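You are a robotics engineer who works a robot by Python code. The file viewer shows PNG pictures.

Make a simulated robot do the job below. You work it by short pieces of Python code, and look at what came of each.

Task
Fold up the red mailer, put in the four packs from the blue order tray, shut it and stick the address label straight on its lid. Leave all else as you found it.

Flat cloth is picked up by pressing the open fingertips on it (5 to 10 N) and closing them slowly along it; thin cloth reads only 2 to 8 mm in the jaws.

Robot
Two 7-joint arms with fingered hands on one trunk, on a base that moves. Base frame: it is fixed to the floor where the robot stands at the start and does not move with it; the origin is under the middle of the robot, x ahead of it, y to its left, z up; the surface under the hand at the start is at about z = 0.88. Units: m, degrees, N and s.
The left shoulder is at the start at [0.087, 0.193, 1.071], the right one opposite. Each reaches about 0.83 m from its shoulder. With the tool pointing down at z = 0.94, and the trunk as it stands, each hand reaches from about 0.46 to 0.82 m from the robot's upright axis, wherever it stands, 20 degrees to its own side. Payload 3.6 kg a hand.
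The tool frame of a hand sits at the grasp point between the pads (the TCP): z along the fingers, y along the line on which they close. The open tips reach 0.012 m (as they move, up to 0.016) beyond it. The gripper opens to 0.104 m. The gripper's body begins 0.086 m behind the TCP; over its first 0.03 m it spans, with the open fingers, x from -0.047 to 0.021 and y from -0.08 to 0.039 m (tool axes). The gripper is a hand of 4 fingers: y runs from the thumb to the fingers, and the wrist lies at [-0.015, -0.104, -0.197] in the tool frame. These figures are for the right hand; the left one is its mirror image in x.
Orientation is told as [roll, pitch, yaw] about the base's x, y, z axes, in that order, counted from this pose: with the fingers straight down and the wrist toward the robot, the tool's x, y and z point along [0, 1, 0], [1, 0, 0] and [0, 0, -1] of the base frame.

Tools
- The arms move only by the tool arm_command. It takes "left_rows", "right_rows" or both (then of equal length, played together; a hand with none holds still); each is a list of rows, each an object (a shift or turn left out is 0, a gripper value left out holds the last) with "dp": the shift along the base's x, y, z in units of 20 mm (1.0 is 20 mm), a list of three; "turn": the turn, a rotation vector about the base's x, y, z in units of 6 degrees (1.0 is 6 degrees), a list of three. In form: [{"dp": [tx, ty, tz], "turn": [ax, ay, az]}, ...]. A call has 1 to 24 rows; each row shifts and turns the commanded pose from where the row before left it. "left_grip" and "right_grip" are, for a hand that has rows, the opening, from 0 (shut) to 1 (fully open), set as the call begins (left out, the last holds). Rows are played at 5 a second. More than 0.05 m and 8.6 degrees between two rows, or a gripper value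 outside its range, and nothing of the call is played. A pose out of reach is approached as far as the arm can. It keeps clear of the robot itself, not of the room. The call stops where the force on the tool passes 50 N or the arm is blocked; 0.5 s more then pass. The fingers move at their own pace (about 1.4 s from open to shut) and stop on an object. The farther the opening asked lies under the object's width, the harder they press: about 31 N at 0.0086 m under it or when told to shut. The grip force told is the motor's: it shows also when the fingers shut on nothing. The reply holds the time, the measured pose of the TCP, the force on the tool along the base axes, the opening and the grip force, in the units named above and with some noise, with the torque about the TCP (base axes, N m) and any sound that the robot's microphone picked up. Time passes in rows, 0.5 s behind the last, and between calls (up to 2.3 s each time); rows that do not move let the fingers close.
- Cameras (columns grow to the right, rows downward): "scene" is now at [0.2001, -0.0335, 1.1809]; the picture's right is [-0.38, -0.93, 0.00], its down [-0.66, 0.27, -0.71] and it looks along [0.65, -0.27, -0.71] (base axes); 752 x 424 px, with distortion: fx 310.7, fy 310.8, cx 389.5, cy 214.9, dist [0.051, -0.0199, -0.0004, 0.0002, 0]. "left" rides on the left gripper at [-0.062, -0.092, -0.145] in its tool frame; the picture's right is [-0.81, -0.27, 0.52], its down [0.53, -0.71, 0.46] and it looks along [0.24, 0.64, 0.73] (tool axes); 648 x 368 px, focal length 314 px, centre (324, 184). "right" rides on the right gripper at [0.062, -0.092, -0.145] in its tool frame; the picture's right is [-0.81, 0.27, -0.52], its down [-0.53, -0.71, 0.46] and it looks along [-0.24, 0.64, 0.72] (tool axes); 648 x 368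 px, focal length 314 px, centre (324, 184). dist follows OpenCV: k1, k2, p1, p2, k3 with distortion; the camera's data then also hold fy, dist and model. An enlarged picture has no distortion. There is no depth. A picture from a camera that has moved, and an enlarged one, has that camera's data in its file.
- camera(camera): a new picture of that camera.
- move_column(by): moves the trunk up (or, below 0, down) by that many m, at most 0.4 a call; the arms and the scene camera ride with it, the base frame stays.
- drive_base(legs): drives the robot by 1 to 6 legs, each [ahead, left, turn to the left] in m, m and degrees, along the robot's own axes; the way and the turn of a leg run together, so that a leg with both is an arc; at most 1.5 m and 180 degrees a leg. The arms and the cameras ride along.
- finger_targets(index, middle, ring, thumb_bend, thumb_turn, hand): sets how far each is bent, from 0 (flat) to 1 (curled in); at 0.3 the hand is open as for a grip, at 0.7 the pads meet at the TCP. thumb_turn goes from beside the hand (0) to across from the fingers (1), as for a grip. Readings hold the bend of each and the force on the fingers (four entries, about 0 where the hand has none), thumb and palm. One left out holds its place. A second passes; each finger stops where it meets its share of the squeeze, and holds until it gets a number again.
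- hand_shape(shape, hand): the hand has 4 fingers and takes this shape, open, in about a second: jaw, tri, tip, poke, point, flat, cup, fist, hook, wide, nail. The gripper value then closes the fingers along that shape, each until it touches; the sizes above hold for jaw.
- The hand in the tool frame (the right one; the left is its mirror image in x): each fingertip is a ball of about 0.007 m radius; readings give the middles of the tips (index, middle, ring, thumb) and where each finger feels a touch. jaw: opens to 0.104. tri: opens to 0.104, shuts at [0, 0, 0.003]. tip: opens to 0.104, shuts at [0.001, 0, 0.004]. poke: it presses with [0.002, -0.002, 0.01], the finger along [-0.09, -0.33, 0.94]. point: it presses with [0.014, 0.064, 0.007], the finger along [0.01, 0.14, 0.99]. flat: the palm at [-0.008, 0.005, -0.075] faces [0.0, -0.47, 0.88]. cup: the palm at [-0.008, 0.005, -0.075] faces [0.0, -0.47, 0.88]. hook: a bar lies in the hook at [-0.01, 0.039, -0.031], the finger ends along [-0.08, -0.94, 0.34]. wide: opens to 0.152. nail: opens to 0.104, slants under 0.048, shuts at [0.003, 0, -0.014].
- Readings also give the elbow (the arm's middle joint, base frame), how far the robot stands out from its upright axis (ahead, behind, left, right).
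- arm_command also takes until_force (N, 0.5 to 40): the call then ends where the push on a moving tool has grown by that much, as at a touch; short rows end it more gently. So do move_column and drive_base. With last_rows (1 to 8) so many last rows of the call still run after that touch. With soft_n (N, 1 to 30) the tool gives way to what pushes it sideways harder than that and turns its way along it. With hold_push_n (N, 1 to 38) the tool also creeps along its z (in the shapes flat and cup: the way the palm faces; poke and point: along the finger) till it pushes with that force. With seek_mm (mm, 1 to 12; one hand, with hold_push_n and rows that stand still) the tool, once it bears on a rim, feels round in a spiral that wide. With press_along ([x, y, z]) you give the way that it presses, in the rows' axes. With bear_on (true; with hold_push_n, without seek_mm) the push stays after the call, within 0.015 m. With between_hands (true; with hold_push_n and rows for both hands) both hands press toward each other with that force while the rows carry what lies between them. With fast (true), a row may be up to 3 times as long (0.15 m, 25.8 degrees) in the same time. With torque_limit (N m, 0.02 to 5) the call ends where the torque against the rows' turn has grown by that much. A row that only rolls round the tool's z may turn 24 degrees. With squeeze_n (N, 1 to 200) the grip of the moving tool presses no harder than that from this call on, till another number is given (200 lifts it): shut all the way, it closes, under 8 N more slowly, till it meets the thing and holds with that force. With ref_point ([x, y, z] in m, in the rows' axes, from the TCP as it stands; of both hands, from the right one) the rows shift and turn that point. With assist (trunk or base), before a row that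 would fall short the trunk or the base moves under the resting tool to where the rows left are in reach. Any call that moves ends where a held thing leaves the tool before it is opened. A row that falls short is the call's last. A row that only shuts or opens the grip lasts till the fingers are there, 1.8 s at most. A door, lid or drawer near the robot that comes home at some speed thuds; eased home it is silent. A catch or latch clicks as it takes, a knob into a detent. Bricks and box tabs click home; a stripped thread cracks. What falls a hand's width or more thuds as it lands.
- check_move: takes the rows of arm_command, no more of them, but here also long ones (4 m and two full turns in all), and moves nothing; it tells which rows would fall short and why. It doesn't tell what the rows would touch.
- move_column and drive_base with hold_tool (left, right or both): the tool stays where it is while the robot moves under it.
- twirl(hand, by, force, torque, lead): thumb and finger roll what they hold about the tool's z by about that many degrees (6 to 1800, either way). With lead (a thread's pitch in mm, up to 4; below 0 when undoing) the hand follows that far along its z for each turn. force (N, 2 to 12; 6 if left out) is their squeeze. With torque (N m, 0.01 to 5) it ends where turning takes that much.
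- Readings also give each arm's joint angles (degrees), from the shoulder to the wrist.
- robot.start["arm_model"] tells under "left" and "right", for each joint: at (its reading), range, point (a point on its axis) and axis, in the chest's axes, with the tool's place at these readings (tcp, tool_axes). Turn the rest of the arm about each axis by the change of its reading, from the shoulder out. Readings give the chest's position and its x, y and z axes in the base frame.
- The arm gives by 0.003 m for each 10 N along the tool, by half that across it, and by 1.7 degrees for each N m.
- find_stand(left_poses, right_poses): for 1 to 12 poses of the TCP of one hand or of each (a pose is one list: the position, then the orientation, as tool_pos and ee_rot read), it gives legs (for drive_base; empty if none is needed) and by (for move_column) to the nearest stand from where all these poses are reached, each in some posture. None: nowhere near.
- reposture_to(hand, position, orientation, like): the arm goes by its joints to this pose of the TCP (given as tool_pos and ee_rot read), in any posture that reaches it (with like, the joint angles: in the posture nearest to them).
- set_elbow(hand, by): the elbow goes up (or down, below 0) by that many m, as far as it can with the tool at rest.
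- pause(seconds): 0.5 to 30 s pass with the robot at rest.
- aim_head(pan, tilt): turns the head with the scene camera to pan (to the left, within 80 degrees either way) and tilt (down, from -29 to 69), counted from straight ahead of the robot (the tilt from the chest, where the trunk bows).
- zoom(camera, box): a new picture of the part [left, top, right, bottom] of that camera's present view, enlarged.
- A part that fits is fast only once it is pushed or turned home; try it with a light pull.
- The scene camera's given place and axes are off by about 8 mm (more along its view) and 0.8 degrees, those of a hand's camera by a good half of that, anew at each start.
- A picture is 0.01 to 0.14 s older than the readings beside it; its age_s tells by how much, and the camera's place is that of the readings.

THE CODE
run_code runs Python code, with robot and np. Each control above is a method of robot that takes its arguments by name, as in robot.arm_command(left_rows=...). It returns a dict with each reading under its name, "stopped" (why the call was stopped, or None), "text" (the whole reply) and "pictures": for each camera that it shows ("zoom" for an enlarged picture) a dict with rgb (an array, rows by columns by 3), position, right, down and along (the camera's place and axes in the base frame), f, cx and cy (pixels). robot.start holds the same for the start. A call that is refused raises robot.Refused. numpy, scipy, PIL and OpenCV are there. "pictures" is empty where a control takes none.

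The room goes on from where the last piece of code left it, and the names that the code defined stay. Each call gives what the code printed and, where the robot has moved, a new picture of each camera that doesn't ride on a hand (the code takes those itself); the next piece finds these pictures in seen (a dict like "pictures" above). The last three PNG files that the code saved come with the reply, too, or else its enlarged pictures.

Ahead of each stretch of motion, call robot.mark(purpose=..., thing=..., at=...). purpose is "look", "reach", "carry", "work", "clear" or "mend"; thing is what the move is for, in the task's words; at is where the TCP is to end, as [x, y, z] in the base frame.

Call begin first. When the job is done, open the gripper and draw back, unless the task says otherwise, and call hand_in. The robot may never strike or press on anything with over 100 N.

Request:
begin()

```text
The code runs in /workdir/runs/start0.
time_s: 0.0
left_tool_pos: [0.5443, 0.0474, 1.1073]
left_ee_rot: [0.0, 0.0, 0.0]
left_force: [-1.3, -0.5, -0.5]
left_torque: [0.01, -0.03, -0.01]
left_gripper_width: 0.1036
left_grasp_force: 0.1
left_shape: jaw
left_bend: [0.3, 0.3, 0.3, 0.3, 0.97]
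left_finger forces: [0.1, 0.0, 0.1, 0.0, 0.0, 0.0]
left_fingertips: [[-0.0061, 0.0573, 0.0031], [0.01, 0.0593, 0.0034], [0.0282, 0.0599, 0.0], [-0.0004, -0.0588, 0.0023]]
left_joint angles: [137.4, 24.3, -62.5, 96.3, 69.3, -108.3, 63.4]
left_elbow: [0.371, 0.2959, 1.1497]
right_tool_pos: [0.3522, -0.3381, 1.0982]
right_ee_rot: [-0.1, 0.0, 0.0]
right_force: [0.0, -0.1, 0.0]
right_torque: [-0.02, -0.02, -0.02]
right_gripper_width: 0.1038
right_grasp_force: 0.1
right_shape: jaw
right_bend: [0.3, 0.3, 0.3, 0.3, 0.97]
right_finger forces: [0.1, 0.1, 0.0, 0.1, 0.0, 0.0]
right_fingertips: [[0.0066, 0.0579, 0.0029], [-0.0108, 0.0584, 0.004], [-0.0278, 0.0591, 0.0003], [0.0007, -0.0588, 0.002]]
right_joint angles: [84.9, 100.1, -2.1, 127.2, -75.0, 93.3, -143.8]
right_elbow: [0.0623, -0.5011, 1.1282]
trunk travel left (down, up): [-0.3, 0.236]
robot x, y, heading: [-0.0012, 0.0005, 0.0]
stands out: [0.621, 0.284, 0.37, 0.572]
chest position: [0.0705, -0.0008, 1.0812]
chest axes: [[0.8266, 0.0, -0.5628], [0.0, 1.0, 0.0], [0.5628, 0.0, 0.8266]]
head pan, tilt: [-22.2, 45.1]
at 0 s; pictures: scene
```

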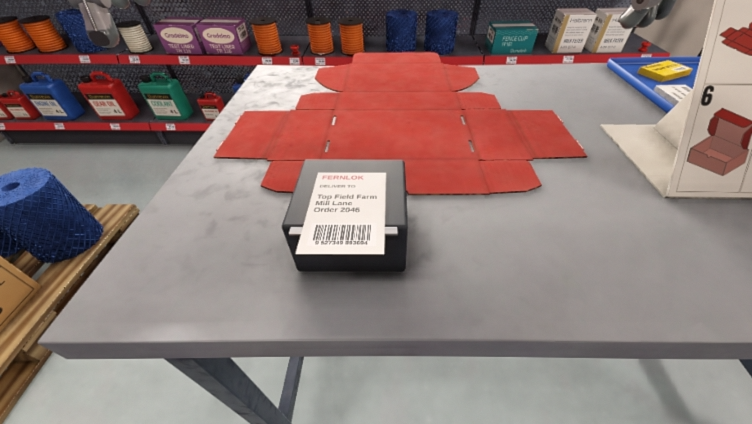

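```python
from PIL import Image
import json
print(robot.start.keys())
for k,v in robot.start.items():
    if k not in ('pictures','text'): print(k, v)
def save(p,name):
    Image.fromarray(p['rgb']).save(name)
p=robot.start['pictures']['scene']
print({k:v for k,v in p.items() if k!='rgb'})
r=robot.camera(camera='left'); save(r['pictures']['left'],'l0.png')
r=robot.camera(camera='right'); save(r['pictures']['right'],'r0.png')
r=robot.zoom(camera='scene',box=[200,30,600,260]); save(r['pictures']['zoom'],'z0.png'); print(r['text'])
print({k:v for k,v in r['pictures']['zoom'].items() if k!='rgb'}, r['pictures']['zoom']['rgb'].shape)
```

```text
dict_keys(['stopped', 'text', 'time_s', 'left_tool_pos', 'left_ee_rot', 'left_force', 'left_torque', 'left_gripper_width', 'left_grasp_force', 'left_shape', 'left_bend', 'left_finger forces', 'left_fingertips', 'left_joint angles', 'left_elbow', 'right_tool_pos', 'right_ee_rot', 'right_force', 'right_torque', 'right_gripper_width', 'right_grasp_force', 'right_shape', 'right_bend', 'right_finger forces', 'right_fingertips', 'right_joint angles', 'right_elbow', 'trunk travel left (down, up)', 'robot x, y, heading', 'stands out', 'chest position', 'chest axes', 'head pan, tilt', 'pictures', 'arm_model'])
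stopped None
time_s 0.0
left_tool_pos [0.5443, 0.0474, 1.1073]
left_ee_rot [0.0, 0.0, 0.0]
left_force [-1.3, -0.5, -0.5]
left_torque [0.01, -0.03, -0.01]
left_gripper_width 0.1036
left_grasp_force 0.1
left_shape jaw
left_bend [0.3, 0.3, 0.3, 0.3, 0.97]
left_finger forces [0.1, 0.0, 0.1, 0.0, 0.0, 0.0]
left_fingertips [[-0.0061, 0.0573, 0.0031], [0.01, 0.0593, 0.0034], [0.0282, 0.0599, 0.0], [-0.0004, -0.0588, 0.0023]]
left_joint angles [137.4, 24.3, -62.5, 96.3, 69.3, -108.3, 63.4]
left_elbow [0.371, 0.2959, 1.1497]
right_tool_pos [0.3522, -0.3381, 1.0982]
right_ee_rot [-0.1, 0.0, 0.0]
right_force [0.0, -0.1, 0.0]
right_torque [-0.02, -0.02, -0.02]
right_gripper_width 0.1038
right_grasp_force 0.1
right_shape jaw
right_bend [0.3, 0.3, 0.3, 0.3, 0.97]
right_finger forces [0.1, 0.1, 0.0, 0.1, 0.0, 0.0]
right_fingertips [[0.0066, 0.0579, 0.0029], [-0.0108, 0.0584, 0.004], [-0.0278, 0.0591, 0.0003], [0.0007, -0.0588, 0.002]]
right_joint angles [84.9, 100.1, -2.1, 127.2, -75.0, 93.3, -143.8]
right_elbow [0.0623, -0.5011, 1.1282]
trunk travel left (down, up) [-0.3, 0.236]
robot x, y, heading [-0.0012, 0.0005, 0.0]
stands out [0.621, 0.284, 0.37, 0.572]
chest position [0.0705, -0.0008, 1.0812]
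chest axes [[0.8266, 0.0, -0.5628], [0.0, 1.0, 0.0], [0.5628, 0.0, 0.8266]]
head pan, tilt [-22.2, 45.1]
arm_model {'left': {'at': [137.4, 24.28, -62.45, 96.31, 69.31, -108.34, 63.43], 'range': [[-66.0, 170.0], [-23.0, 147.0], [-147.0, 147.0], [2.0, 144.0], [-164.0, 164.0], [-115.0, 115.0], [-172.0, 172.0]], 'point': [[0.02, 0.1246, 0.0], [0.02, 0.1926, 0.0], [0.0777, 0.2311, 0.0628], [0.2098, 0.2974, 0.2263], [0.2125, 0.2285, 0.2941], [0.181, 0.0623, 0.3928], [0.2331, 0.0623, 0.3751]], 'axis': [[0.0, -1.0, 0.0], [-0.7361, 0.0, 0.6768], [-0.6169, -0.4113, -0.671], [0.7814, -0.4216, -0.4601], [0.1609, 0.8485, -0.5042], [-0.2879, -0.4482, -0.8463], [-0.9467, 0.0001, 0.3221]], 'slides': [False, False, False, False, False, False, False], 'tcp': [0.3783, 0.0473, 0.2884], 'tool_axes': [[-0.0003, 1.0, -0.0011], [0.827, 0.0008, 0.5623], [0.5623, -0.0007, -0.827]]}, 'right': {'at': [84.93, 100.13, -2.1, 127.15, -75.04, 93.26, -143.77], 'range': [[-66.0, 170.0], [-23.0, 147.0], [-147.0, 147.0], [2.0, 144.0], [-164.0, 164.0], [-115.0, 115.0], [-172.0, 172.0]], 'point': [[0.02, -0.1246, 0.0], [0.02, -0.1926, 0.0], [0.0036, -0.2848, 0.0015], [-0.031, -0.4999, 0.0338], [-0.014, -0.4686, 0.1236], [0.026, -0.3532, 0.2767], [0.0781, -0.3532, 0.259]], 'axis': [[0.0, -1.0, 0.0], [-0.0883, 0.0, -0.9961], [-0.1751, -0.9844, 0.0155], [-0.9767, 0.1757, 0.1233], [0.2047, 0.5894, 0.7815], [-0.1897, 0.8071, -0.5591], [0.9471, 0.0003, -0.321]], 'slides': [False, False, False, False, False, False, False], 'tcp': [0.2234, -0.3381, 0.1725], 'tool_axes': [[0.0, 1.0, 0.0009], [0.8263, -0.0005, 0.5632], [0.5632, 0.0007, -0.8263]]}}
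{'position': array([ 0.2001, -0.0335,  1.1809]), 'right': array([-0.3776, -0.926 ,  0.    ]), 'down': array([-0.6554,  0.2672, -0.7064]), 'along': array([ 0.6541, -0.2667, -0.7078]), 'f': 310.7, 'cx': 389.5, 'cy': 214.9, 'fy': 310.8, 'dist': array([ 0.051 , -0.0199, -0.0004,  0.0002,  0.    ]), 'model': 'radial', 'age_s': 0.044}
1.85 times; it has an f, cx and cy of its own
{'position': array([ 0.2001, -0.0335,  1.1809]), 'right': array([-0.3776, -0.926 ,  0.    ]), 'down': array([-0.6554,  0.2672, -0.7064]), 'along': array([ 0.6541, -0.2667, -0.7078]), 'f': 575.8, 'cx': 357.4, 'cy': 337.1, 'age_s': 0.044} (421, 752, 3)
at 0 s; pictures: l0.png, r0.png, z0.png
```

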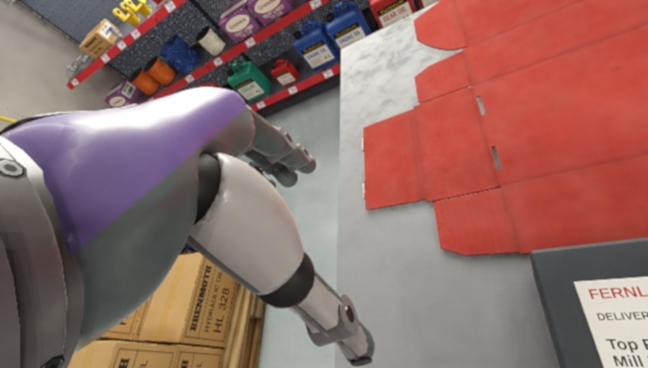

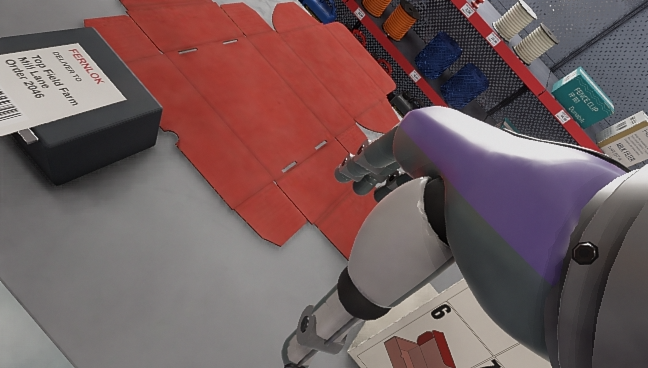

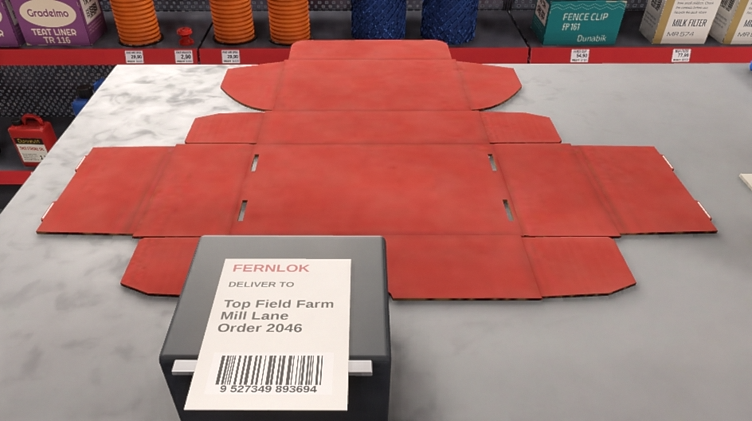

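```python
robot.mark(purpose="look", thing="instruction card and blue order tray", at=[0.3522,-0.3381,1.0982])
r=robot.aim_head(pan=-62,tilt=35); print(r['text'])
print(r['pictures'].keys())
```

```text
time_s: 1.5
left_tool_pos: [0.5443, 0.0474, 1.1073]
left_ee_rot: [0.0, 0.0, 0.0]
left_force: [-0.5, 0.0, -0.4]
left_torque: [0.01, -0.02, 0.01]
left_gripper_width: 0.1036
left_grasp_force: 0.2
left_shape: jaw
left_bend: [0.3, 0.3, 0.3, 0.3, 0.97]
left_finger forces: [0.1, 0.0, 0.1, 0.0, 0.1, 0.1]
left_fingertips: [[-0.0061, 0.0573, 0.0031], [0.01, 0.0593, 0.0034], [0.0282, 0.0599, 0.0], [-0.0004, -0.0588, 0.0023]]
left_joint angles: [137.4, 24.3, -62.5, 96.3, 69.3, -108.3, 63.4]
left_elbow: [0.371, 0.2959, 1.1497]
right_tool_pos: [0.3522, -0.3381, 1.0982]
right_ee_rot: [-0.1, 0.0, 0.0]
right_force: [-0.5, 0.0, -0.4]
right_torque: [0.0, 0.0, 0.01]
right_gripper_width: 0.1038
right_grasp_force: 0.1
right_shape: jaw
right_bend: [0.3, 0.3, 0.3, 0.3, 0.97]
right_finger forces: [0.1, 0.0, 0.1, 0.1, 0.1, 0.1]
right_fingertips: [[0.0066, 0.0579, 0.0029], [-0.0108, 0.0584, 0.004], [-0.0278, 0.0591, 0.0003], [0.0007, -0.0588, 0.002]]
right_joint angles: [84.9, 100.1, -2.1, 127.2, -75.0, 93.3, -143.8]
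right_elbow: [0.0623, -0.5011, 1.1282]
trunk travel left (down, up): [-0.3, 0.236]
robot x, y, heading: [-0.0012, 0.0005, 0.0]
stands out: [0.621, 0.284, 0.37, 0.572]
chest position: [0.0705, -0.0008, 1.0812]
chest axes: [[0.8266, 0.0, -0.5628], [0.0, 1.0, 0.0], [0.5628, 0.0, 0.8266]]
head pan, tilt: [-62.0, 34.9]
dict_keys([])
at 1 s; pictures: scene
```

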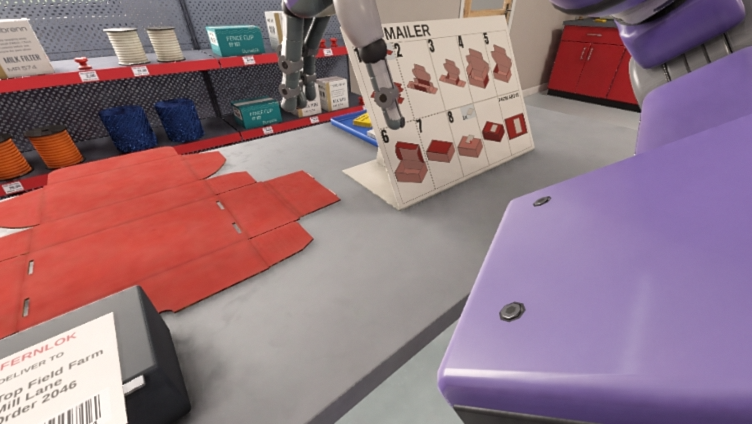

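```python
r=robot.zoom(camera='scene',box=[340,10,560,215]); save(r['pictures']['zoom'],'z0.png')
r=robot.zoom(camera='scene',box=[390,35,530,115]); save(r['pictures']['zoom'],'z1.png')
r=robot.zoom(camera='scene',box=[380,95,540,200]); save(r['pictures']['zoom'],'z2.png')
```

```text
at 1 s; pictures: z0.png, z1.png, z2.png
```

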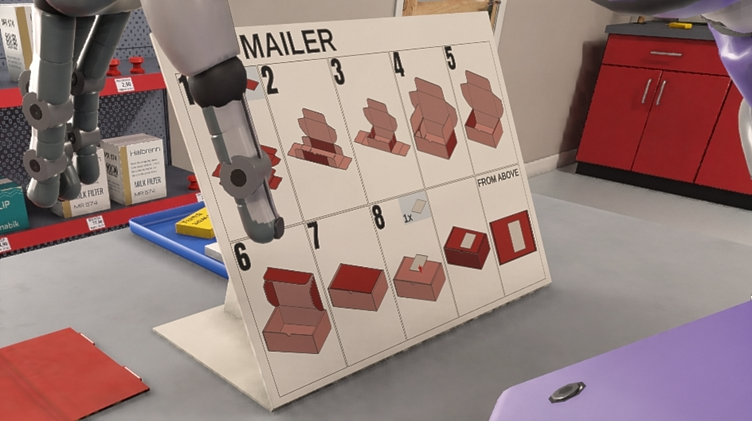

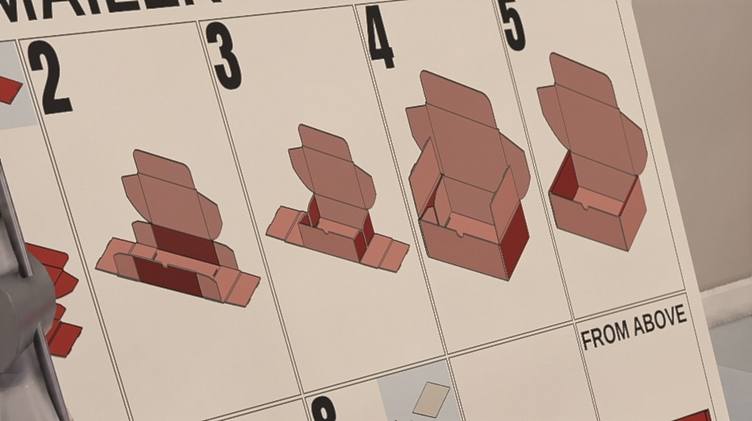

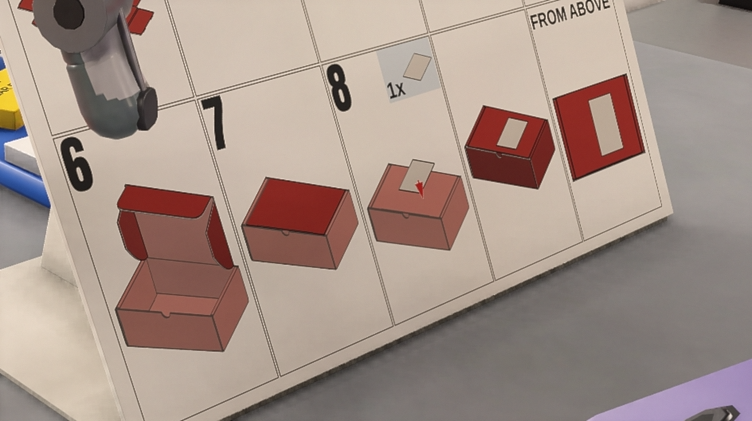

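```python
def zoom(box,name,cam='scene'):
    r=robot.zoom(camera=cam,box=box); p=r['pictures']['zoom']; save(p,name); return p
zoom([402,52,472,102],'z0.png')
zoom([452,38,532,96],'z1.png')
zoom([450,100,540,165],'z2.png')
```

```text
at 1 s; pictures: z0.png, z1.png, z2.png
```

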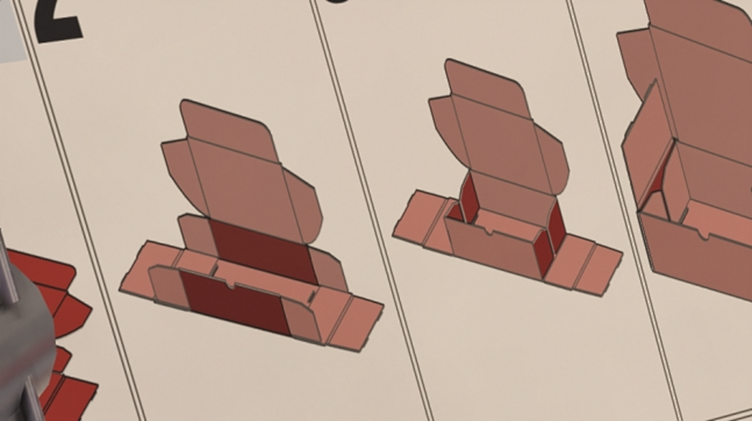

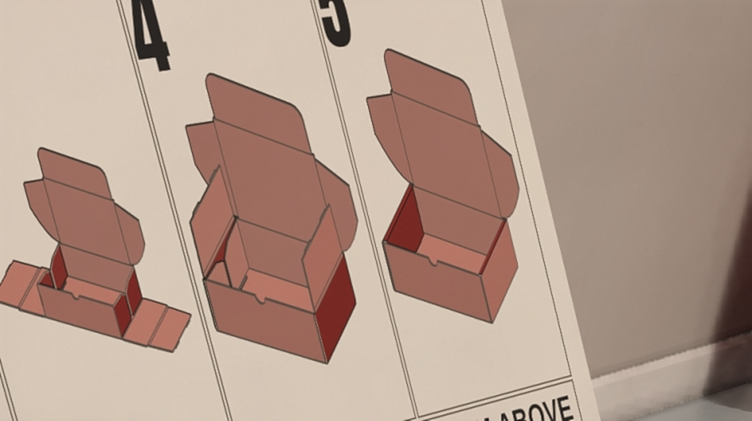

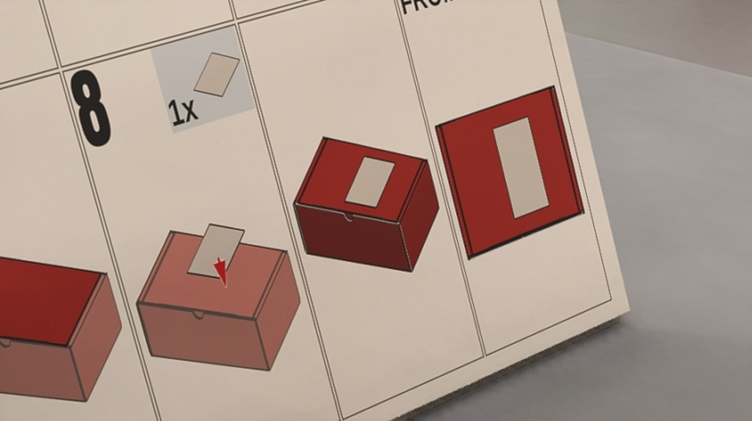

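```python
pA=seen['scene']; p0=robot.start['pictures']['scene']
zA1=zoom([200,150,360,260],'z0.png')
zA2=zoom([140,210,330,325],'z1.png')
zA3=zoom([0,270,260,424],'z2.png')
```

```text
at 1 s; pictures: z0.png, z1.png, z2.png
```

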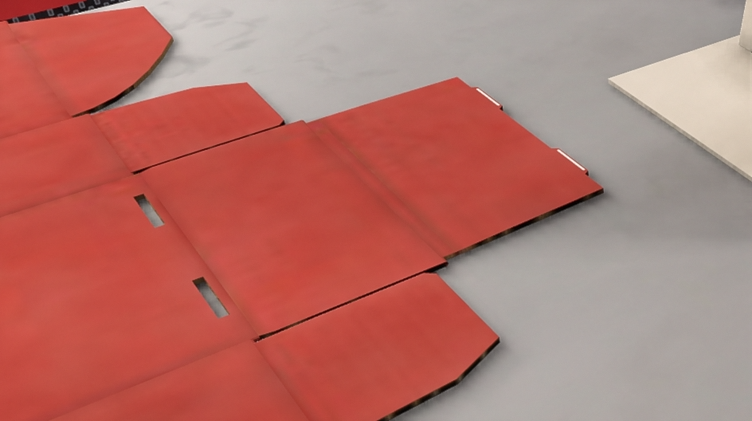

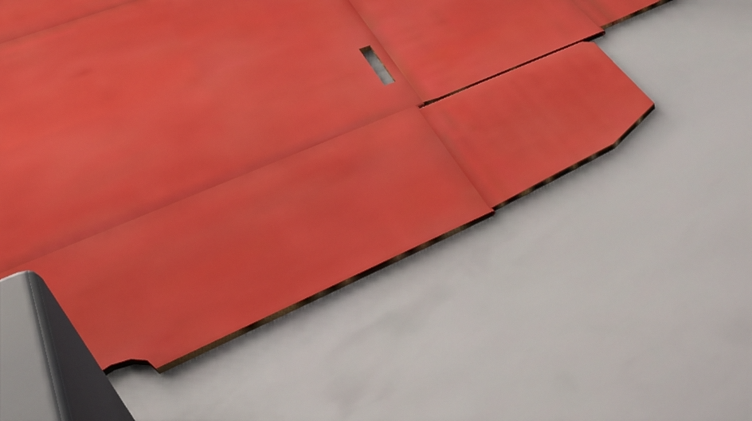

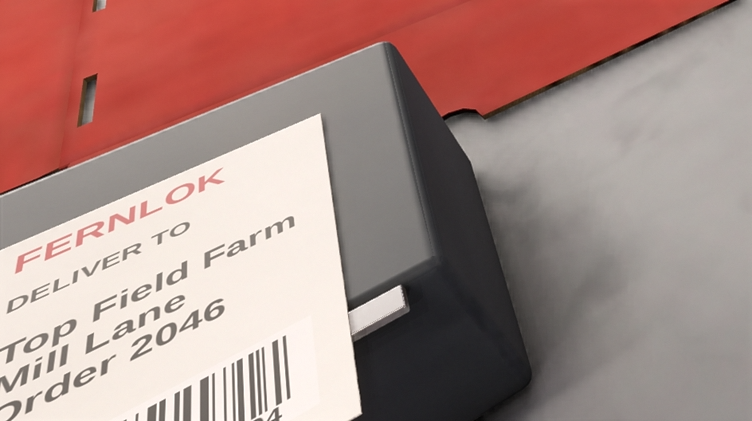

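```python
import cv2
from scipy.spatial.transform import Rotation as Rot
def ray(p,u,v):
    f=p['f']; fy=p.get('fy',f)
    if 'dist' in p and p['dist'] is not None:
        K=np.array([[f,0,p['cx']],[0,fy,p['cy']],[0,0,1.]])
        x,y=cv2.undistortPoints(np.array([[[u,v]]],float),K,np.array(p['dist'],float)).ravel()
    else: x,y=(u-p['cx'])/f,(v-p['cy'])/fy
    d=x*np.array(p['right'])+y*np.array(p['down'])+np.array(p['along'])
    return np.array(p['position'],float),d/np.linalg.norm(d)
def onz(p,u,v,z):
    o,d=ray(p,u,v); return o+d*(z-o[2])/d[2]
def proj(p,X):
    X=np.atleast_2d(X)-np.array(p['position'])
    zc=X@p['along']; x=X@p['right']/zc; y=X@p['down']/zc
    if 'dist' in p and p['dist'] is not None:
        k1,k2,p1,p2,k3=p['dist']; r2=x*x+y*y; s=1+k1*r2+k2*r2*r2+k3*r2**3
        x,y=x*s+2*p1*x*y+p2*(r2+2*x*x), y*s+p1*(r2+2*y*y)+2*p2*x*y
        bad=(r2>2.6)
        x=np.where(bad,1e3,x)
    uv=np.stack([p['f']*x+p['cx'],p.get('fy',p['f'])*y+p['cy']],1)
    uv[zc<=0]=-1e4
    return uv
def tri(*obs):
    A=np.zeros((3,3));b=np.zeros(3);R=[]
    for p,u,v in obs:
        o,d=ray(p,u,v);M=np.eye(3)-np.outer(d,d);A+=M;b+=M@o;R.append((o,M))
    X=np.linalg.solve(A,b)
    return X,[round(float(np.linalg.norm(M@(X-o))),4) for o,M in R]
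def topdown(p,z,c,yaw,w=0.7,h=0.6,res=0.001):
    a=np.radians(yaw); ex=np.array([np.cos(a),np.sin(a),0]); ey=np.array([-np.sin(a),np.cos(a),0])
    W=int(w/res);H=int(h/res)
    jj,ii=np.meshgrid(np.arange(W),np.arange(H))
    X=np.array([c[0],c[1],z])+((H/2-ii)*res)[...,None]*ex+((W/2-jj)*res)[...,None]*ey
    uv=proj(p,X.reshape(-1,3)).reshape(H,W,2).astype(np.float32)
    return cv2.remap(p['rgb'],uv[...,0],uv[...,1],cv2.INTER_CUBIC)
pl0=robot.camera(camera='left')['pictures']['left']; pr0=robot.camera(camera='right')['pictures']['right']
for n,q in dict(slotLn=((328,148),(496,157),(187,51)),slotLf=((333,121),(481,105),(229,42)),slotRn=((472,146),None,(289,167)),slotRf=((463,121),None,(321,146))).items():
    obs=[(p,*uv) for p,uv in zip((p0,pl0,pr0),q) if uv is not None]
    print(n,tri(*obs))
for uv in [(40,343),(752,345),(256,65),(600,63)]: print(uv,onz(p0,*uv,0.88))
Image.fromarray(topdown(p0,0.883,(0.55,-0.2),-22.2,w=1.0,h=0.8)).save('t0.png')
```

```text
slotLn (array([ 0.66927517, -0.11084804,  0.8758978 ]), [0.0039, 0.0021, 0.0058])
slotLf (array([ 0.74819288, -0.14213889,  0.87936059]), [0.0053, 0.0023, 0.0075])
slotRn (array([ 0.56561634, -0.3330595 ,  0.89030797]), [0.0015, 0.0015])
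slotRf (array([ 0.6453269 , -0.3650734 ,  0.88872916]), [0.0022, 0.0022])
(40, 343) [0.44429525 0.22473599 0.88      ]
(752, 345) [ 0.18839262 -0.39789514  0.88      ]
(256, 65) [ 1.10674322 -0.03528308  0.88      ]
(600, 63) [ 0.78089611 -0.84813089  0.88      ]
at 1 s; pictures: t0.png
```

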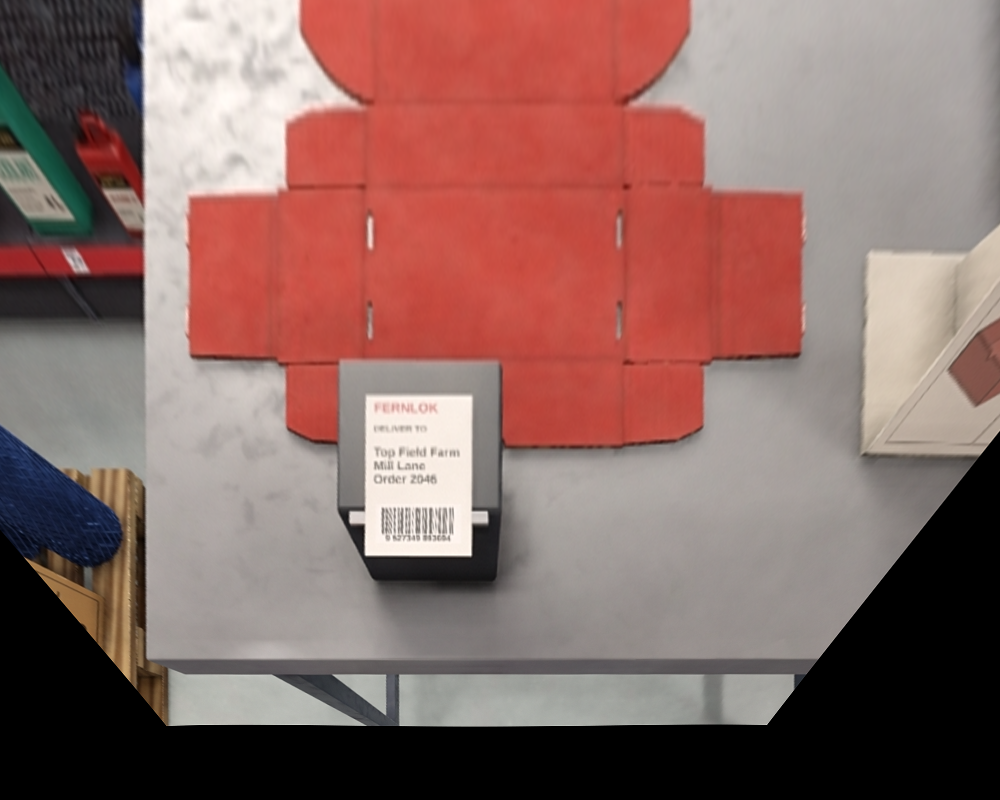

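```python
YAW=-22.2
def Rz(a): return Rot.from_euler('z',a,degrees=True).as_matrix()
RT=Rz(YAW)
def T2B(p): return RT@np.array(p,float)
def B2T(p): return RT.T@np.array(p,float)
R0=np.array([[0,1,0],[1,0,0],[0,0,-1.]]).T
def rpy2R(e): return Rot.from_euler('xyz',e,degrees=True).as_matrix()@R0
def R2rpy(R): return Rot.from_matrix(R@R0.T).as_euler('xyz',degrees=True)
AM=robot.start['arm_model']
def fk_chest(hand,q):
    m=AM[hand]; R=np.eye(3); t=np.zeros(3); pts=[]; axs=[]
    for i in range(7):
        p=np.array(m['point'][i]); a=np.array(m['axis'][i]); a=a/np.linalg.norm(a)
        pts.append(R@p+t); axs.append(R@a)
        Ri=Rot.from_rotvec(a*np.radians(q[i]-m['at'][i])).as_matrix()
        t=R@(p-Ri@p)+t; R=R@Ri
    return R@np.array(m['tcp'])+t, R@np.array(m['tool_axes']).T, np.array(pts), np.array(axs)
def fk(hand,q,cp,ca):
    C=np.array(ca).T; p,R,pts,axs=fk_chest(hand,q)
    return C@p+cp, C@R, pts@C.T+cp, axs@C.T
S=robot.start
for h in ('left','right'):
    p,R,pts,axs=fk(h,S[h+'_joint angles'],np.array(S['chest position']),S['chest axes']); print(p,R2rpy(R)); print(pts.round(3))
for u in (0.8,0.85,0.9,0.95,1.0,1.05,1.1,1.15):
    pl=list(T2B([u,0.2,0.89]))+[0,0,YAW]; pr=list(T2B([u,-0.15,0.89]))+[0,0,YAW]
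    try:
        r=robot.find_stand(left_poses=[pl],right_poses=[pr]); print(u,r['text'])
    except Exception as e: print(u,e)
```

```text
[0.54571615 0.04663085 1.1064731 ] [-0.0143132   0.03494199  0.04540608]
[[0.087 0.124 1.07 ]
 [0.087 0.192 1.07 ]
 [0.17  0.23  1.089]
 [0.371 0.297 1.15 ]
 [0.412 0.228 1.205]
 [0.441 0.062 1.304]
 [0.474 0.062 1.26 ]]
[ 0.35202195 -0.33864339  1.09761851] [0.01094296 0.06601824 0.0579215 ]
[[ 0.087 -0.125  1.07 ]
 [ 0.087 -0.193  1.07 ]
 [ 0.074 -0.286  1.08 ]
 [ 0.064 -0.501  1.126]
 [ 0.129 -0.469  1.191]
 [ 0.248 -0.354  1.295]
 [ 0.281 -0.354  1.251]]
0.8 legs: [[0.225, -0.075, 0.0]]
by: 0.0
0.85 legs: [[0.225, -0.075, 0.0], [0.0, 0.0, -15.0]]
by: 0.0
0.9 legs: [[0.225, -0.15, 0.0], [0.0, 0.0, -15.0]]
by: 0.0
0.95 legs: [[0.225, -0.15, 0.0], [0.0, 0.0, -15.0]]
by: 0.0
1.0 legs: [[1.2, -0.45, 0.0], [0.0, 0.0, -15.0]]
by: 0.2
1.05 legs: [[1.2, -0.45, 0.0]]
by: 0.2
1.1 legs: [[1.2, -0.45, 0.0]]
by: 0.2
1.15 legs: [[0.975, -0.45, 0.0], [0.0, 0.0, -15.0]]
by: -0.3
at 1 s; pictures: scene
```

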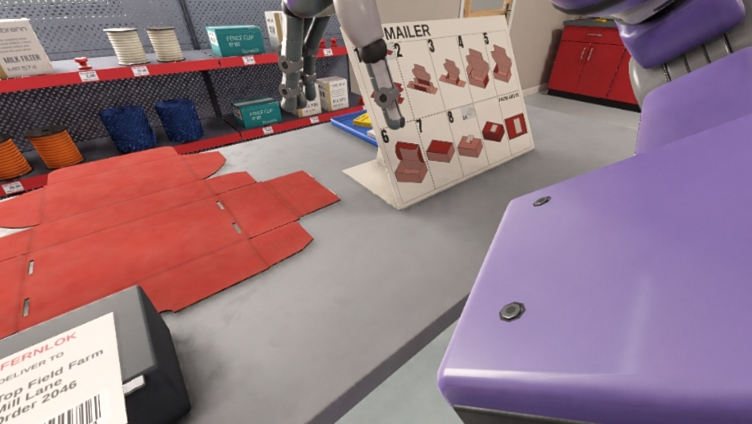

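```python
def onplaneT(p,u,v,axis,val):
    o,d=ray(p,u,v); o=B2T(o); d=B2T(d); return o+d*(val-o[axis])/d[axis]
bl=onplaneT(pA,400,209,2,0.88); br=onplaneT(pA,535,151,2,0.88)
print('card bl,br',bl,br)
print('card tl',onplaneT(pA,338,26,1,bl[1]),'tr',onplaneT(pA,505,15,1,br[1]))
print('foot',onplaneT(pA,342,171,2,0.883), onplaneT(p0,600,125,2,0.883), onplaneT(p0,667,196,2,0.88))
# dispenser
for n,q in dict(topFL=((305,160),(531,252),(95,27)),topFR=((403,160),None,(163,108)),labFL=((318,173),(574,281),(78,43)),labFR=((385,173),None,(126,98)),labNR=((384,254),None,None),botNR=((406,271),None,(56,185)),topNR=((407,225),None,(42,146))).items():
    obs=[(p,*uv) for p,uv in zip((p0,pl0,pr0),q) if uv is not None]
    if len(obs)>1:
        X,e=tri(*obs); print(n,B2T(X).round(4),e)
    if n=='botNR': print(onplaneT(p0,*q[0],2,0.88))
Image.fromarray(np.hstack([topdown(p,0.883,T2B([0.75,0.03,0])[:2],YAW,w=0.75,h=0.85,res=0.0015) for p in (p0,pl0,pr0)])).save('t0.png')
zoom([320,100,400,160],'z0.png')
```

```text
card bl,br [ 0.53494527 -0.33552813  0.88      ] [ 0.5141473  -0.76425822  0.88      ]
card tl [ 0.69588589 -0.33552813  1.15504783] tr [ 0.66946701 -0.76425822  1.15667942]
foot [ 0.72688102 -0.33377275  0.883     ] [ 0.72975794 -0.3441322   0.883     ] [ 0.53589924 -0.3478036   0.88      ]
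topFL [0.5206 0.1459 0.9479] [0.007, 0.0012, 0.0062]
topFR [0.5191 0.025  0.951 ] [0.0047, 0.0047]
labFL [0.4931 0.1249 0.95  ] [0.0063, 0.0014, 0.0056]
labFR [0.4937 0.0476 0.9507] [0.0041, 0.0041]
botNR [0.4119 0.0245 0.8711] [0.0008, 0.0008]
[0.40648912 0.02555002 0.88      ]
topNR [0.4096 0.0248 0.9505] [0.0036, 0.0036]
at 1 s; pictures: t0.png, z0.png
```

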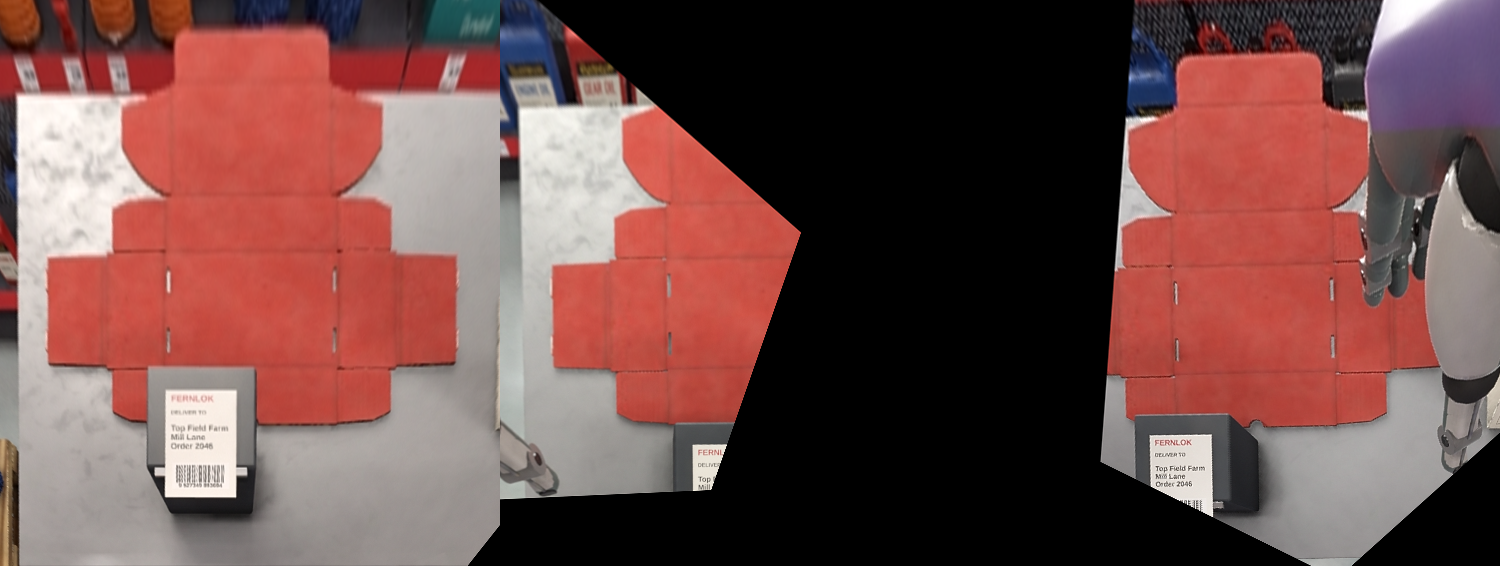

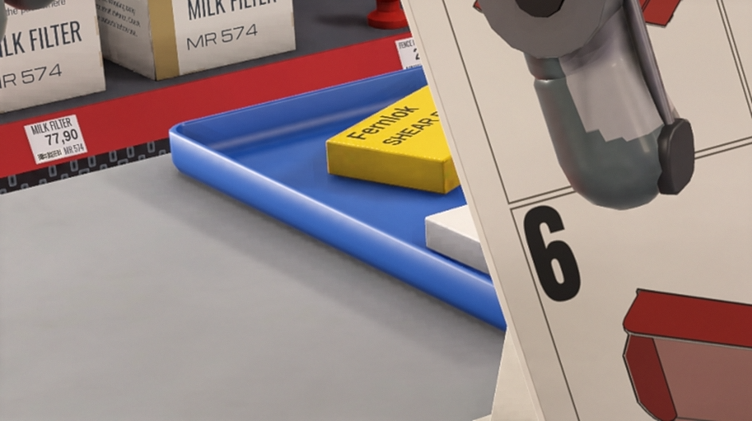

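```python
for z in (0.0,0.1,0.2,0.3):
    print(z,[onplaneT(p0,*uv,2,z).round(3) for uv in [(290,360),(303,360),(280,410),(293,410),(258,424),(292,424)]])
for u in (0.35,0.38,0.4,0.45):
    print(u,[onplaneT(p0,*uv,0,u).round(3) for uv in [(165,360),(200,360),(228,360),(252,424),(292,424),(740,360),(752,385)]])
Image.fromarray(cv2.resize(p0['rgb'][320:,0:400],None,fx=3,fy=3,interpolation=cv2.INTER_CUBIC)).save('t0.png')
```

```text
0.0 [array([0.632, 0.406, 0.   ]), array([0.632, 0.359, 0.   ]), array([0.477, 0.402, 0.   ]), array([0.477, 0.36 , 0.   ]), array([0.44 , 0.461, 0.   ]), array([0.439, 0.354, 0.   ])]
0.1 [array([0.596, 0.375, 0.1  ]), array([0.595, 0.332, 0.1  ]), array([0.454, 0.372, 0.1  ]), array([0.453, 0.333, 0.1  ]), array([0.42 , 0.426, 0.1  ]), array([0.419, 0.328, 0.1  ])]
0.2 [array([0.559, 0.345, 0.2  ]), array([0.558, 0.306, 0.2  ]), array([0.43 , 0.341, 0.2  ]), array([0.43 , 0.306, 0.2  ]), array([0.399, 0.391, 0.2  ]), array([0.398, 0.302, 0.2  ])]
0.3 [array([0.522, 0.314, 0.3  ]), array([0.522, 0.279, 0.3  ]), array([0.406, 0.311, 0.3  ]), array([0.406, 0.28 , 0.3  ]), array([0.379, 0.356, 0.3  ]), array([0.378, 0.275, 0.3  ])]
0.35 [array([0.35 , 0.324, 0.773]), array([0.35 , 0.282, 0.771]), array([0.35 , 0.248, 0.77 ]), array([0.35 , 0.318, 0.44 ]), array([0.35 , 0.24 , 0.436]), array([ 0.35 , -0.385,  0.776]), array([ 0.35 , -0.476,  0.683])]
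0.38 [array([0.38 , 0.379, 0.692]), array([0.38 , 0.329, 0.691]), array([0.38 , 0.288, 0.689]), array([0.38 , 0.372, 0.294]), array([0.38 , 0.278, 0.289]), array([ 0.38 , -0.47 ,  0.697]), array([ 0.38 , -0.578,  0.584])]
0.4 [array([0.4  , 0.416, 0.639]), array([0.4  , 0.36 , 0.637]), array([0.4  , 0.315, 0.635]), array([0.4  , 0.408, 0.197]), array([0.4  , 0.304, 0.191]), array([ 0.4  , -0.527,  0.643]), array([ 0.4  , -0.647,  0.519])]
0.45 [array([0.45 , 0.508, 0.505]), array([0.45 , 0.438, 0.502]), array([0.45 , 0.381, 0.5  ]), array([ 0.45 ,  0.498, -0.047]), array([ 0.45 ,  0.368, -0.053]), array([ 0.45 , -0.668,  0.51 ]), array([ 0.45 , -0.818,  0.355])]
at 1 s; pictures: t0.png
```

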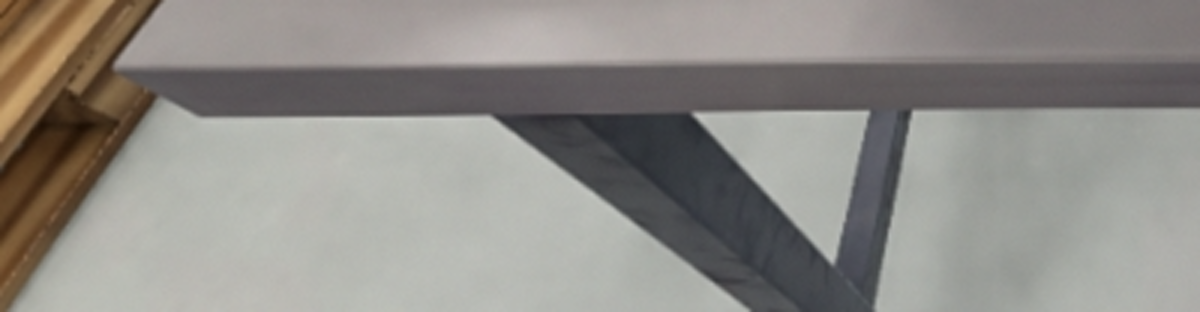

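```python
robot.mark(purpose="look", thing="room for the base under the table", at=[0.3522,-0.3381,1.0982])
r=robot.aim_head(pan=-10,tilt=69); print(r['head pan, tilt'])
```

```text
[-10.1, 68.7]
at 3 s; pictures: scene
```

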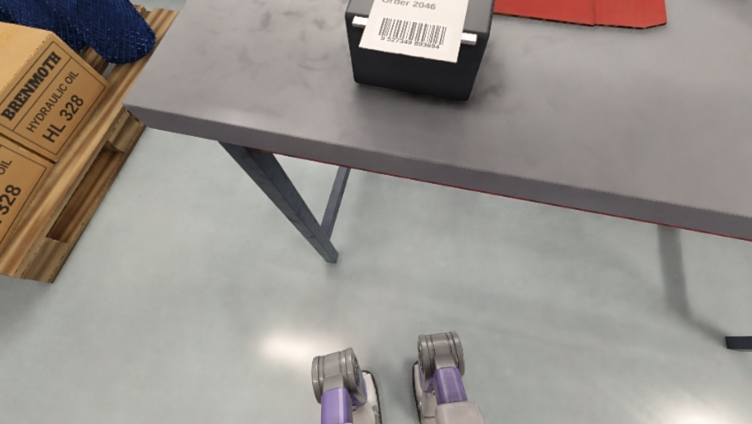

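```python
from scipy.optimize import least_squares
CP0=np.array(S['chest position']); CA0=np.array(S['chest axes'])
def rv2R(v):
    th=np.linalg.norm(v)
    if th<1e-12: return np.eye(3)
    k=v/th; K=np.array([[0,-k[2],k[1]],[k[2],0,-k[0]],[-k[1],k[0],0]])
    return np.eye(3)+np.sin(th)*K+(1-np.cos(th))*K@K
_AM={h:(np.array(AM[h]['point']),np.array(AM[h]['axis'])/np.linalg.norm(AM[h]['axis'],axis=1)[:,None],np.array(AM[h]['at']),np.array(AM[h]['tcp']),np.array(AM[h]['tool_axes']).T,np.array(AM[h]['range'])) for h in AM}
def fk_chest(hand,q):
    P,A,at,tcp,TA,rg=_AM[hand]; R=np.eye(3); t=np.zeros(3); pts=[]; axs=[]
    for i in range(7):
        pts.append(R@P[i]+t); axs.append(R@A[i])
        Ri=rv2R(A[i]*np.radians(q[i]-at[i])); t=R@(P[i]-Ri@P[i])+t; R=R@Ri
    return R@tcp+t, R@TA, np.array(pts), np.array(axs)
def ik(hand,p,R,q0,cp=CP0,ca=CA0,iters=60,margin=3,center=0.05):
    rg=_AM[hand][5]; q=np.array(q0,float); lo=rg[:,0]+margin; hi=rg[:,1]-margin; mid=(lo+hi)/2; half=(hi-lo)/2
    for it in range(iters):
        pp,RR,pts,axs=fk(hand,q,cp,ca)
        e=np.r_[p-pp,0.25*Rot.from_matrix(R@RR.T).as_rotvec()]
        J=np.vstack([np.cross(axs,pp-pts).T,0.25*axs.T])
        g=-((q-mid)/half)**5*center*(it<iters-12)
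        act=np.ones(7)
        for k in range(3):
            Ja=J*act; Jp=Ja.T@np.linalg.inv(Ja@Ja.T+2e-4*np.eye(6))
            dq=Jp@e+(np.eye(7)-Jp@Ja)@(g*act)*3
            bad=((q<=lo+1e-6)&(dq<0))|((q>=hi-1e-6)&(dq>0))
            if not bad.any(): break
            act[bad]=0
        m=np.abs(dq).max()
        if m>0.25: dq*=0.25/m
        q=np.clip(q+np.degrees(dq),lo,hi)
    pp,RR,pts,axs=fk(hand,q,cp,ca)
    return q,np.linalg.norm(p-pp),np.degrees(np.linalg.norm(Rot.from_matrix(R@RR.T).as_rotvec())),pts
import time; t0=time.time()
qR=S['right_joint angles']; qL=S['left_joint angles']
for yaw in (-30,0,45,90,120):
  for pitch in (0,-28):
    s=''
    for x in (0.3,0.35,0.4,0.45,0.5,0.55,0.6,0.65,0.7,0.75,0.8):
        q,ep,er,pts=ik('right',np.array([x,-0.12,0.89]),rpy2R([0,pitch,yaw]),qR)
        s+=' %.2f:%s'%(x,'ok' if ep<0.002 and er<1 else '--')
        if abs(x-0.55)<1e-6: qq=q.round(0); el=pts[3].round(2)
    print(yaw,pitch,s,qq,el)
print(time.time()-t0)
```

```text
-30 0  0.30:-- 0.35:-- 0.40:-- 0.45:ok 0.50:ok 0.55:ok 0.60:-- 0.65:-- 0.70:-- 0.75:-- 0.80:-- [ -49.  144.   86.  112. -121.   98.  -75.] [ 0.36 -0.35  1.1 ]
-30 -28  0.30:-- 0.35:-- 0.40:-- 0.45:-- 0.50:-- 0.55:-- 0.60:-- 0.65:-- 0.70:-- 0.75:-- 0.80:-- [ -60.  144.   84.  126. -158.  112.  -71.] [ 0.36 -0.35  1.04]
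0 0  0.30:-- 0.35:-- 0.40:-- 0.45:ok 0.50:ok 0.55:ok 0.60:ok 0.65:ok 0.70:-- 0.75:-- 0.80:-- [ -28.  139.   60.  117. -115.   62.  -96.] [ 0.32 -0.38  1.17]
0 -28  0.30:-- 0.35:-- 0.40:-- 0.45:-- 0.50:-- 0.55:ok 0.60:ok 0.65:ok 0.70:ok 0.75:-- 0.80:-- [ 154.   38. -136.  134. -161.   73.  -59.] [ 0.32 -0.37  1.18]
45 0  0.30:-- 0.35:-- 0.40:-- 0.45:ok 0.50:ok 0.55:ok 0.60:-- 0.65:-- 0.70:-- 0.75:-- 0.80:-- [ -31.  131.   61.  108.  -85.   39. -167.] [ 0.3  -0.41  1.15]
45 -28  0.30:-- 0.35:-- 0.40:-- 0.45:ok 0.50:ok 0.55:ok 0.60:ok 0.65:ok 0.70:ok 0.75:-- 0.80:-- [ 119.   67.  -94.  119. -117.   19. -157.] [ 0.23 -0.47  1.05]
90 0  0.30:-- 0.35:-- 0.40:-- 0.45:-- 0.50:-- 0.55:-- 0.60:-- 0.65:-- 0.70:-- 0.75:-- 0.80:-- [ 163.   37. -144.  120. -106.   13. -169.] [ 0.3  -0.37  1.21]
90 -28  0.30:-- 0.35:-- 0.40:-- 0.45:-- 0.50:-- 0.55:-- 0.60:ok 0.65:ok 0.70:-- 0.75:-- 0.80:-- [ 148.   40. -144.   80. -161.  -59. -114.] [ 0.33 -0.38  1.15]
120 0  0.30:-- 0.35:-- 0.40:-- 0.45:-- 0.50:-- 0.55:-- 0.60:-- 0.65:-- 0.70:-- 0.75:-- 0.80:-- [  87.   36.  -32.  115.  -91.  104. -169.] [ 0.31 -0.36  0.93]
120 -28  0.30:-- 0.35:-- 0.40:-- 0.45:-- 0.50:-- 0.55:-- 0.60:-- 0.65:-- 0.70:-- 0.75:-- 0.80:-- [  89.   22.   -9.  108.  -75.  112. -169.] [ 0.34 -0.3   0.92]
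3.4216887950897217
at 3 s; pictures: none, as the robot has not moved
```

```python
LAST={}
def upd(r):
    global LAST
    if 'left_tool_pos' in r: LAST=r
    return r
def show(r=None,hands=('left','right'),extra=False):
    r=r or LAST
    print('t',r['time_s'],'stopped:',r['stopped'])
    for h in hands:
        RTt=RT.T@rpy2R(r[h+'_ee_rot'])
        print(' ',h,'T',B2T(r[h+'_tool_pos']).round(4),'rpyT',R2rpy(RTt).round(1),'F',B2T(r[h+'_force']).round(1),'w',r[h+'_gripper_width'],r[h+'_shape'],'ff',r[h+'_finger forces'],'q',np.round(r[h+'_joint angles']).astype(int).tolist())
        if extra: print('    bend',r[h+'_bend'],'tips',r[h+'_fingertips'])
    known=set(S.keys())
    for k,v in r.items():
        if k not in known: print('  *',k,v)
robot.mark(purpose="reach", thing="red mailer", at=[0.36,-0.44,1.098])
r=upd(robot.drive_base(legs=[[0.04,0.02,-22.2]])); print(r['text'])
r=upd(robot.aim_head(pan=0,tilt=42)); show()
```

```text
time_s: 4.7
left_tool_pos: [0.5657, -0.1487, 1.1086]
left_ee_rot: [0.0, 0.0, -22.0]
left_force: [0.2, 0.7, 0.1]
left_torque: [-0.03, -0.02, 0.01]
left_gripper_width: 0.1036
left_grasp_force: 0.0
left_shape: jaw
left_bend: [0.3, 0.3, 0.3, 0.3, 0.97]
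left_finger forces: [0.0, 0.0, 0.1, 0.0, 0.1, 0.0]
left_fingertips: [[-0.0061, 0.0573, 0.0031], [0.01, 0.0593, 0.0034], [0.0282, 0.0599, 0.0], [-0.0004, -0.0588, 0.0023]]
left_joint angles: [137.4, 24.3, -62.5, 96.3, 69.3, -108.4, 63.4]
left_elbow: [0.4974, 0.1468, 1.1512]
right_tool_pos: [0.2418, -0.4335, 1.0978]
right_ee_rot: [0.1, -0.1, -22.0]
right_force: [0.0, -0.2, -0.3]
right_torque: [0.0, 0.02, 0.0]
right_gripper_width: 0.1038
right_grasp_force: 0.1
right_shape: jaw
right_bend: [0.3, 0.3, 0.3, 0.3, 0.97]
right_finger forces: [0.1, 0.0, 0.1, 0.0, 0.0, 0.0]
right_fingertips: [[0.0066, 0.0579, 0.0029], [-0.0108, 0.0584, 0.004], [-0.0278, 0.0591, 0.0003], [0.0007, -0.0588, 0.002]]
right_joint angles: [85.0, 100.1, -2.1, 127.1, -75.0, 93.2, -143.8]
right_elbow: [-0.0871, -0.477, 1.1293]
trunk travel left (down, up): [-0.3, 0.236]
robot x, y, heading: [0.0431, 0.0086, -22.1]
stands out: [0.621, 0.284, 0.37, 0.572]
chest position: [0.1079, -0.0148, 1.0809]
chest axes: [[0.7666, -0.3099, -0.5624], [0.3748, 0.9271, -0.0001], [0.5215, -0.2107, 0.8268]]
head pan, tilt: [-10.0, 68.7]
t 6.0 stopped: None
  left T [0.5806 0.0759 1.1082] rpyT [0.  0.  0.2] F [-0.3  0.2  0.7] w 0.1036 jaw ff [0.0, 0.0, 0.0, 0.0, 0.1, 0.1] q [137, 24, -62, 96, 69, -108, 63]
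  right T [ 0.3881 -0.3102  1.0975] rpyT [ 0.1 -0.1  0.1] F [-1.1  0.8 -0.9] w 0.1038 jaw ff [0.1, 0.1, 0.0, 0.0, 0.0, 0.1] q [85, 100, -2, 127, -75, 93, -144]
at 6 s; pictures: scene
```

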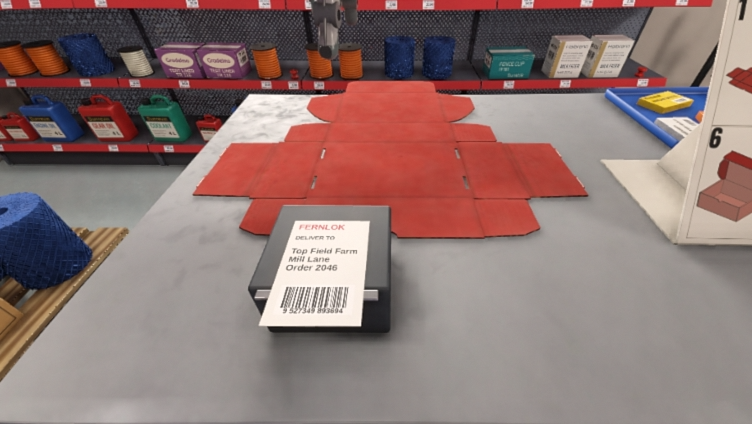

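```python
pB=seen['scene']
pl1=robot.camera(camera='left')['pictures']['left']; save(pl1,'l0.png')
zB=zoom([180,70,600,306],'z0.png')
robot.mark(purpose="reach", thing="red mailer front wall", at=list(T2B([0.53,-0.05,0.9])))
r=upd(robot.hand_shape(shape='nail',hand='right')); show(extra=True,hands=['right'])
pr1=robot.camera(camera='right')['pictures']['right']; save(pr1,'r0.png')
```

```text
t 6.9 stopped: None
  right T [ 0.3881 -0.3102  1.0976] rpyT [ 0.1 -0.1  0.1] F [0.3 0.2 0. ] w 0.1032 nail ff [0.0, 0.1, 0.0, 0.0, 0.1, 0.0] q [85, 100, -2, 127, -75, 93, -144]
    bend [0.31, 0.92, 0.93, 0.3, 0.97] tips [[0.0005, 0.0582, 0.003], [-0.0091, -0.003, -0.046], [-0.0253, -0.007, -0.0516], [0.0007, -0.0588, 0.002]]
at 7 s; pictures: scene, l0.png, z0.png, r0.png
```

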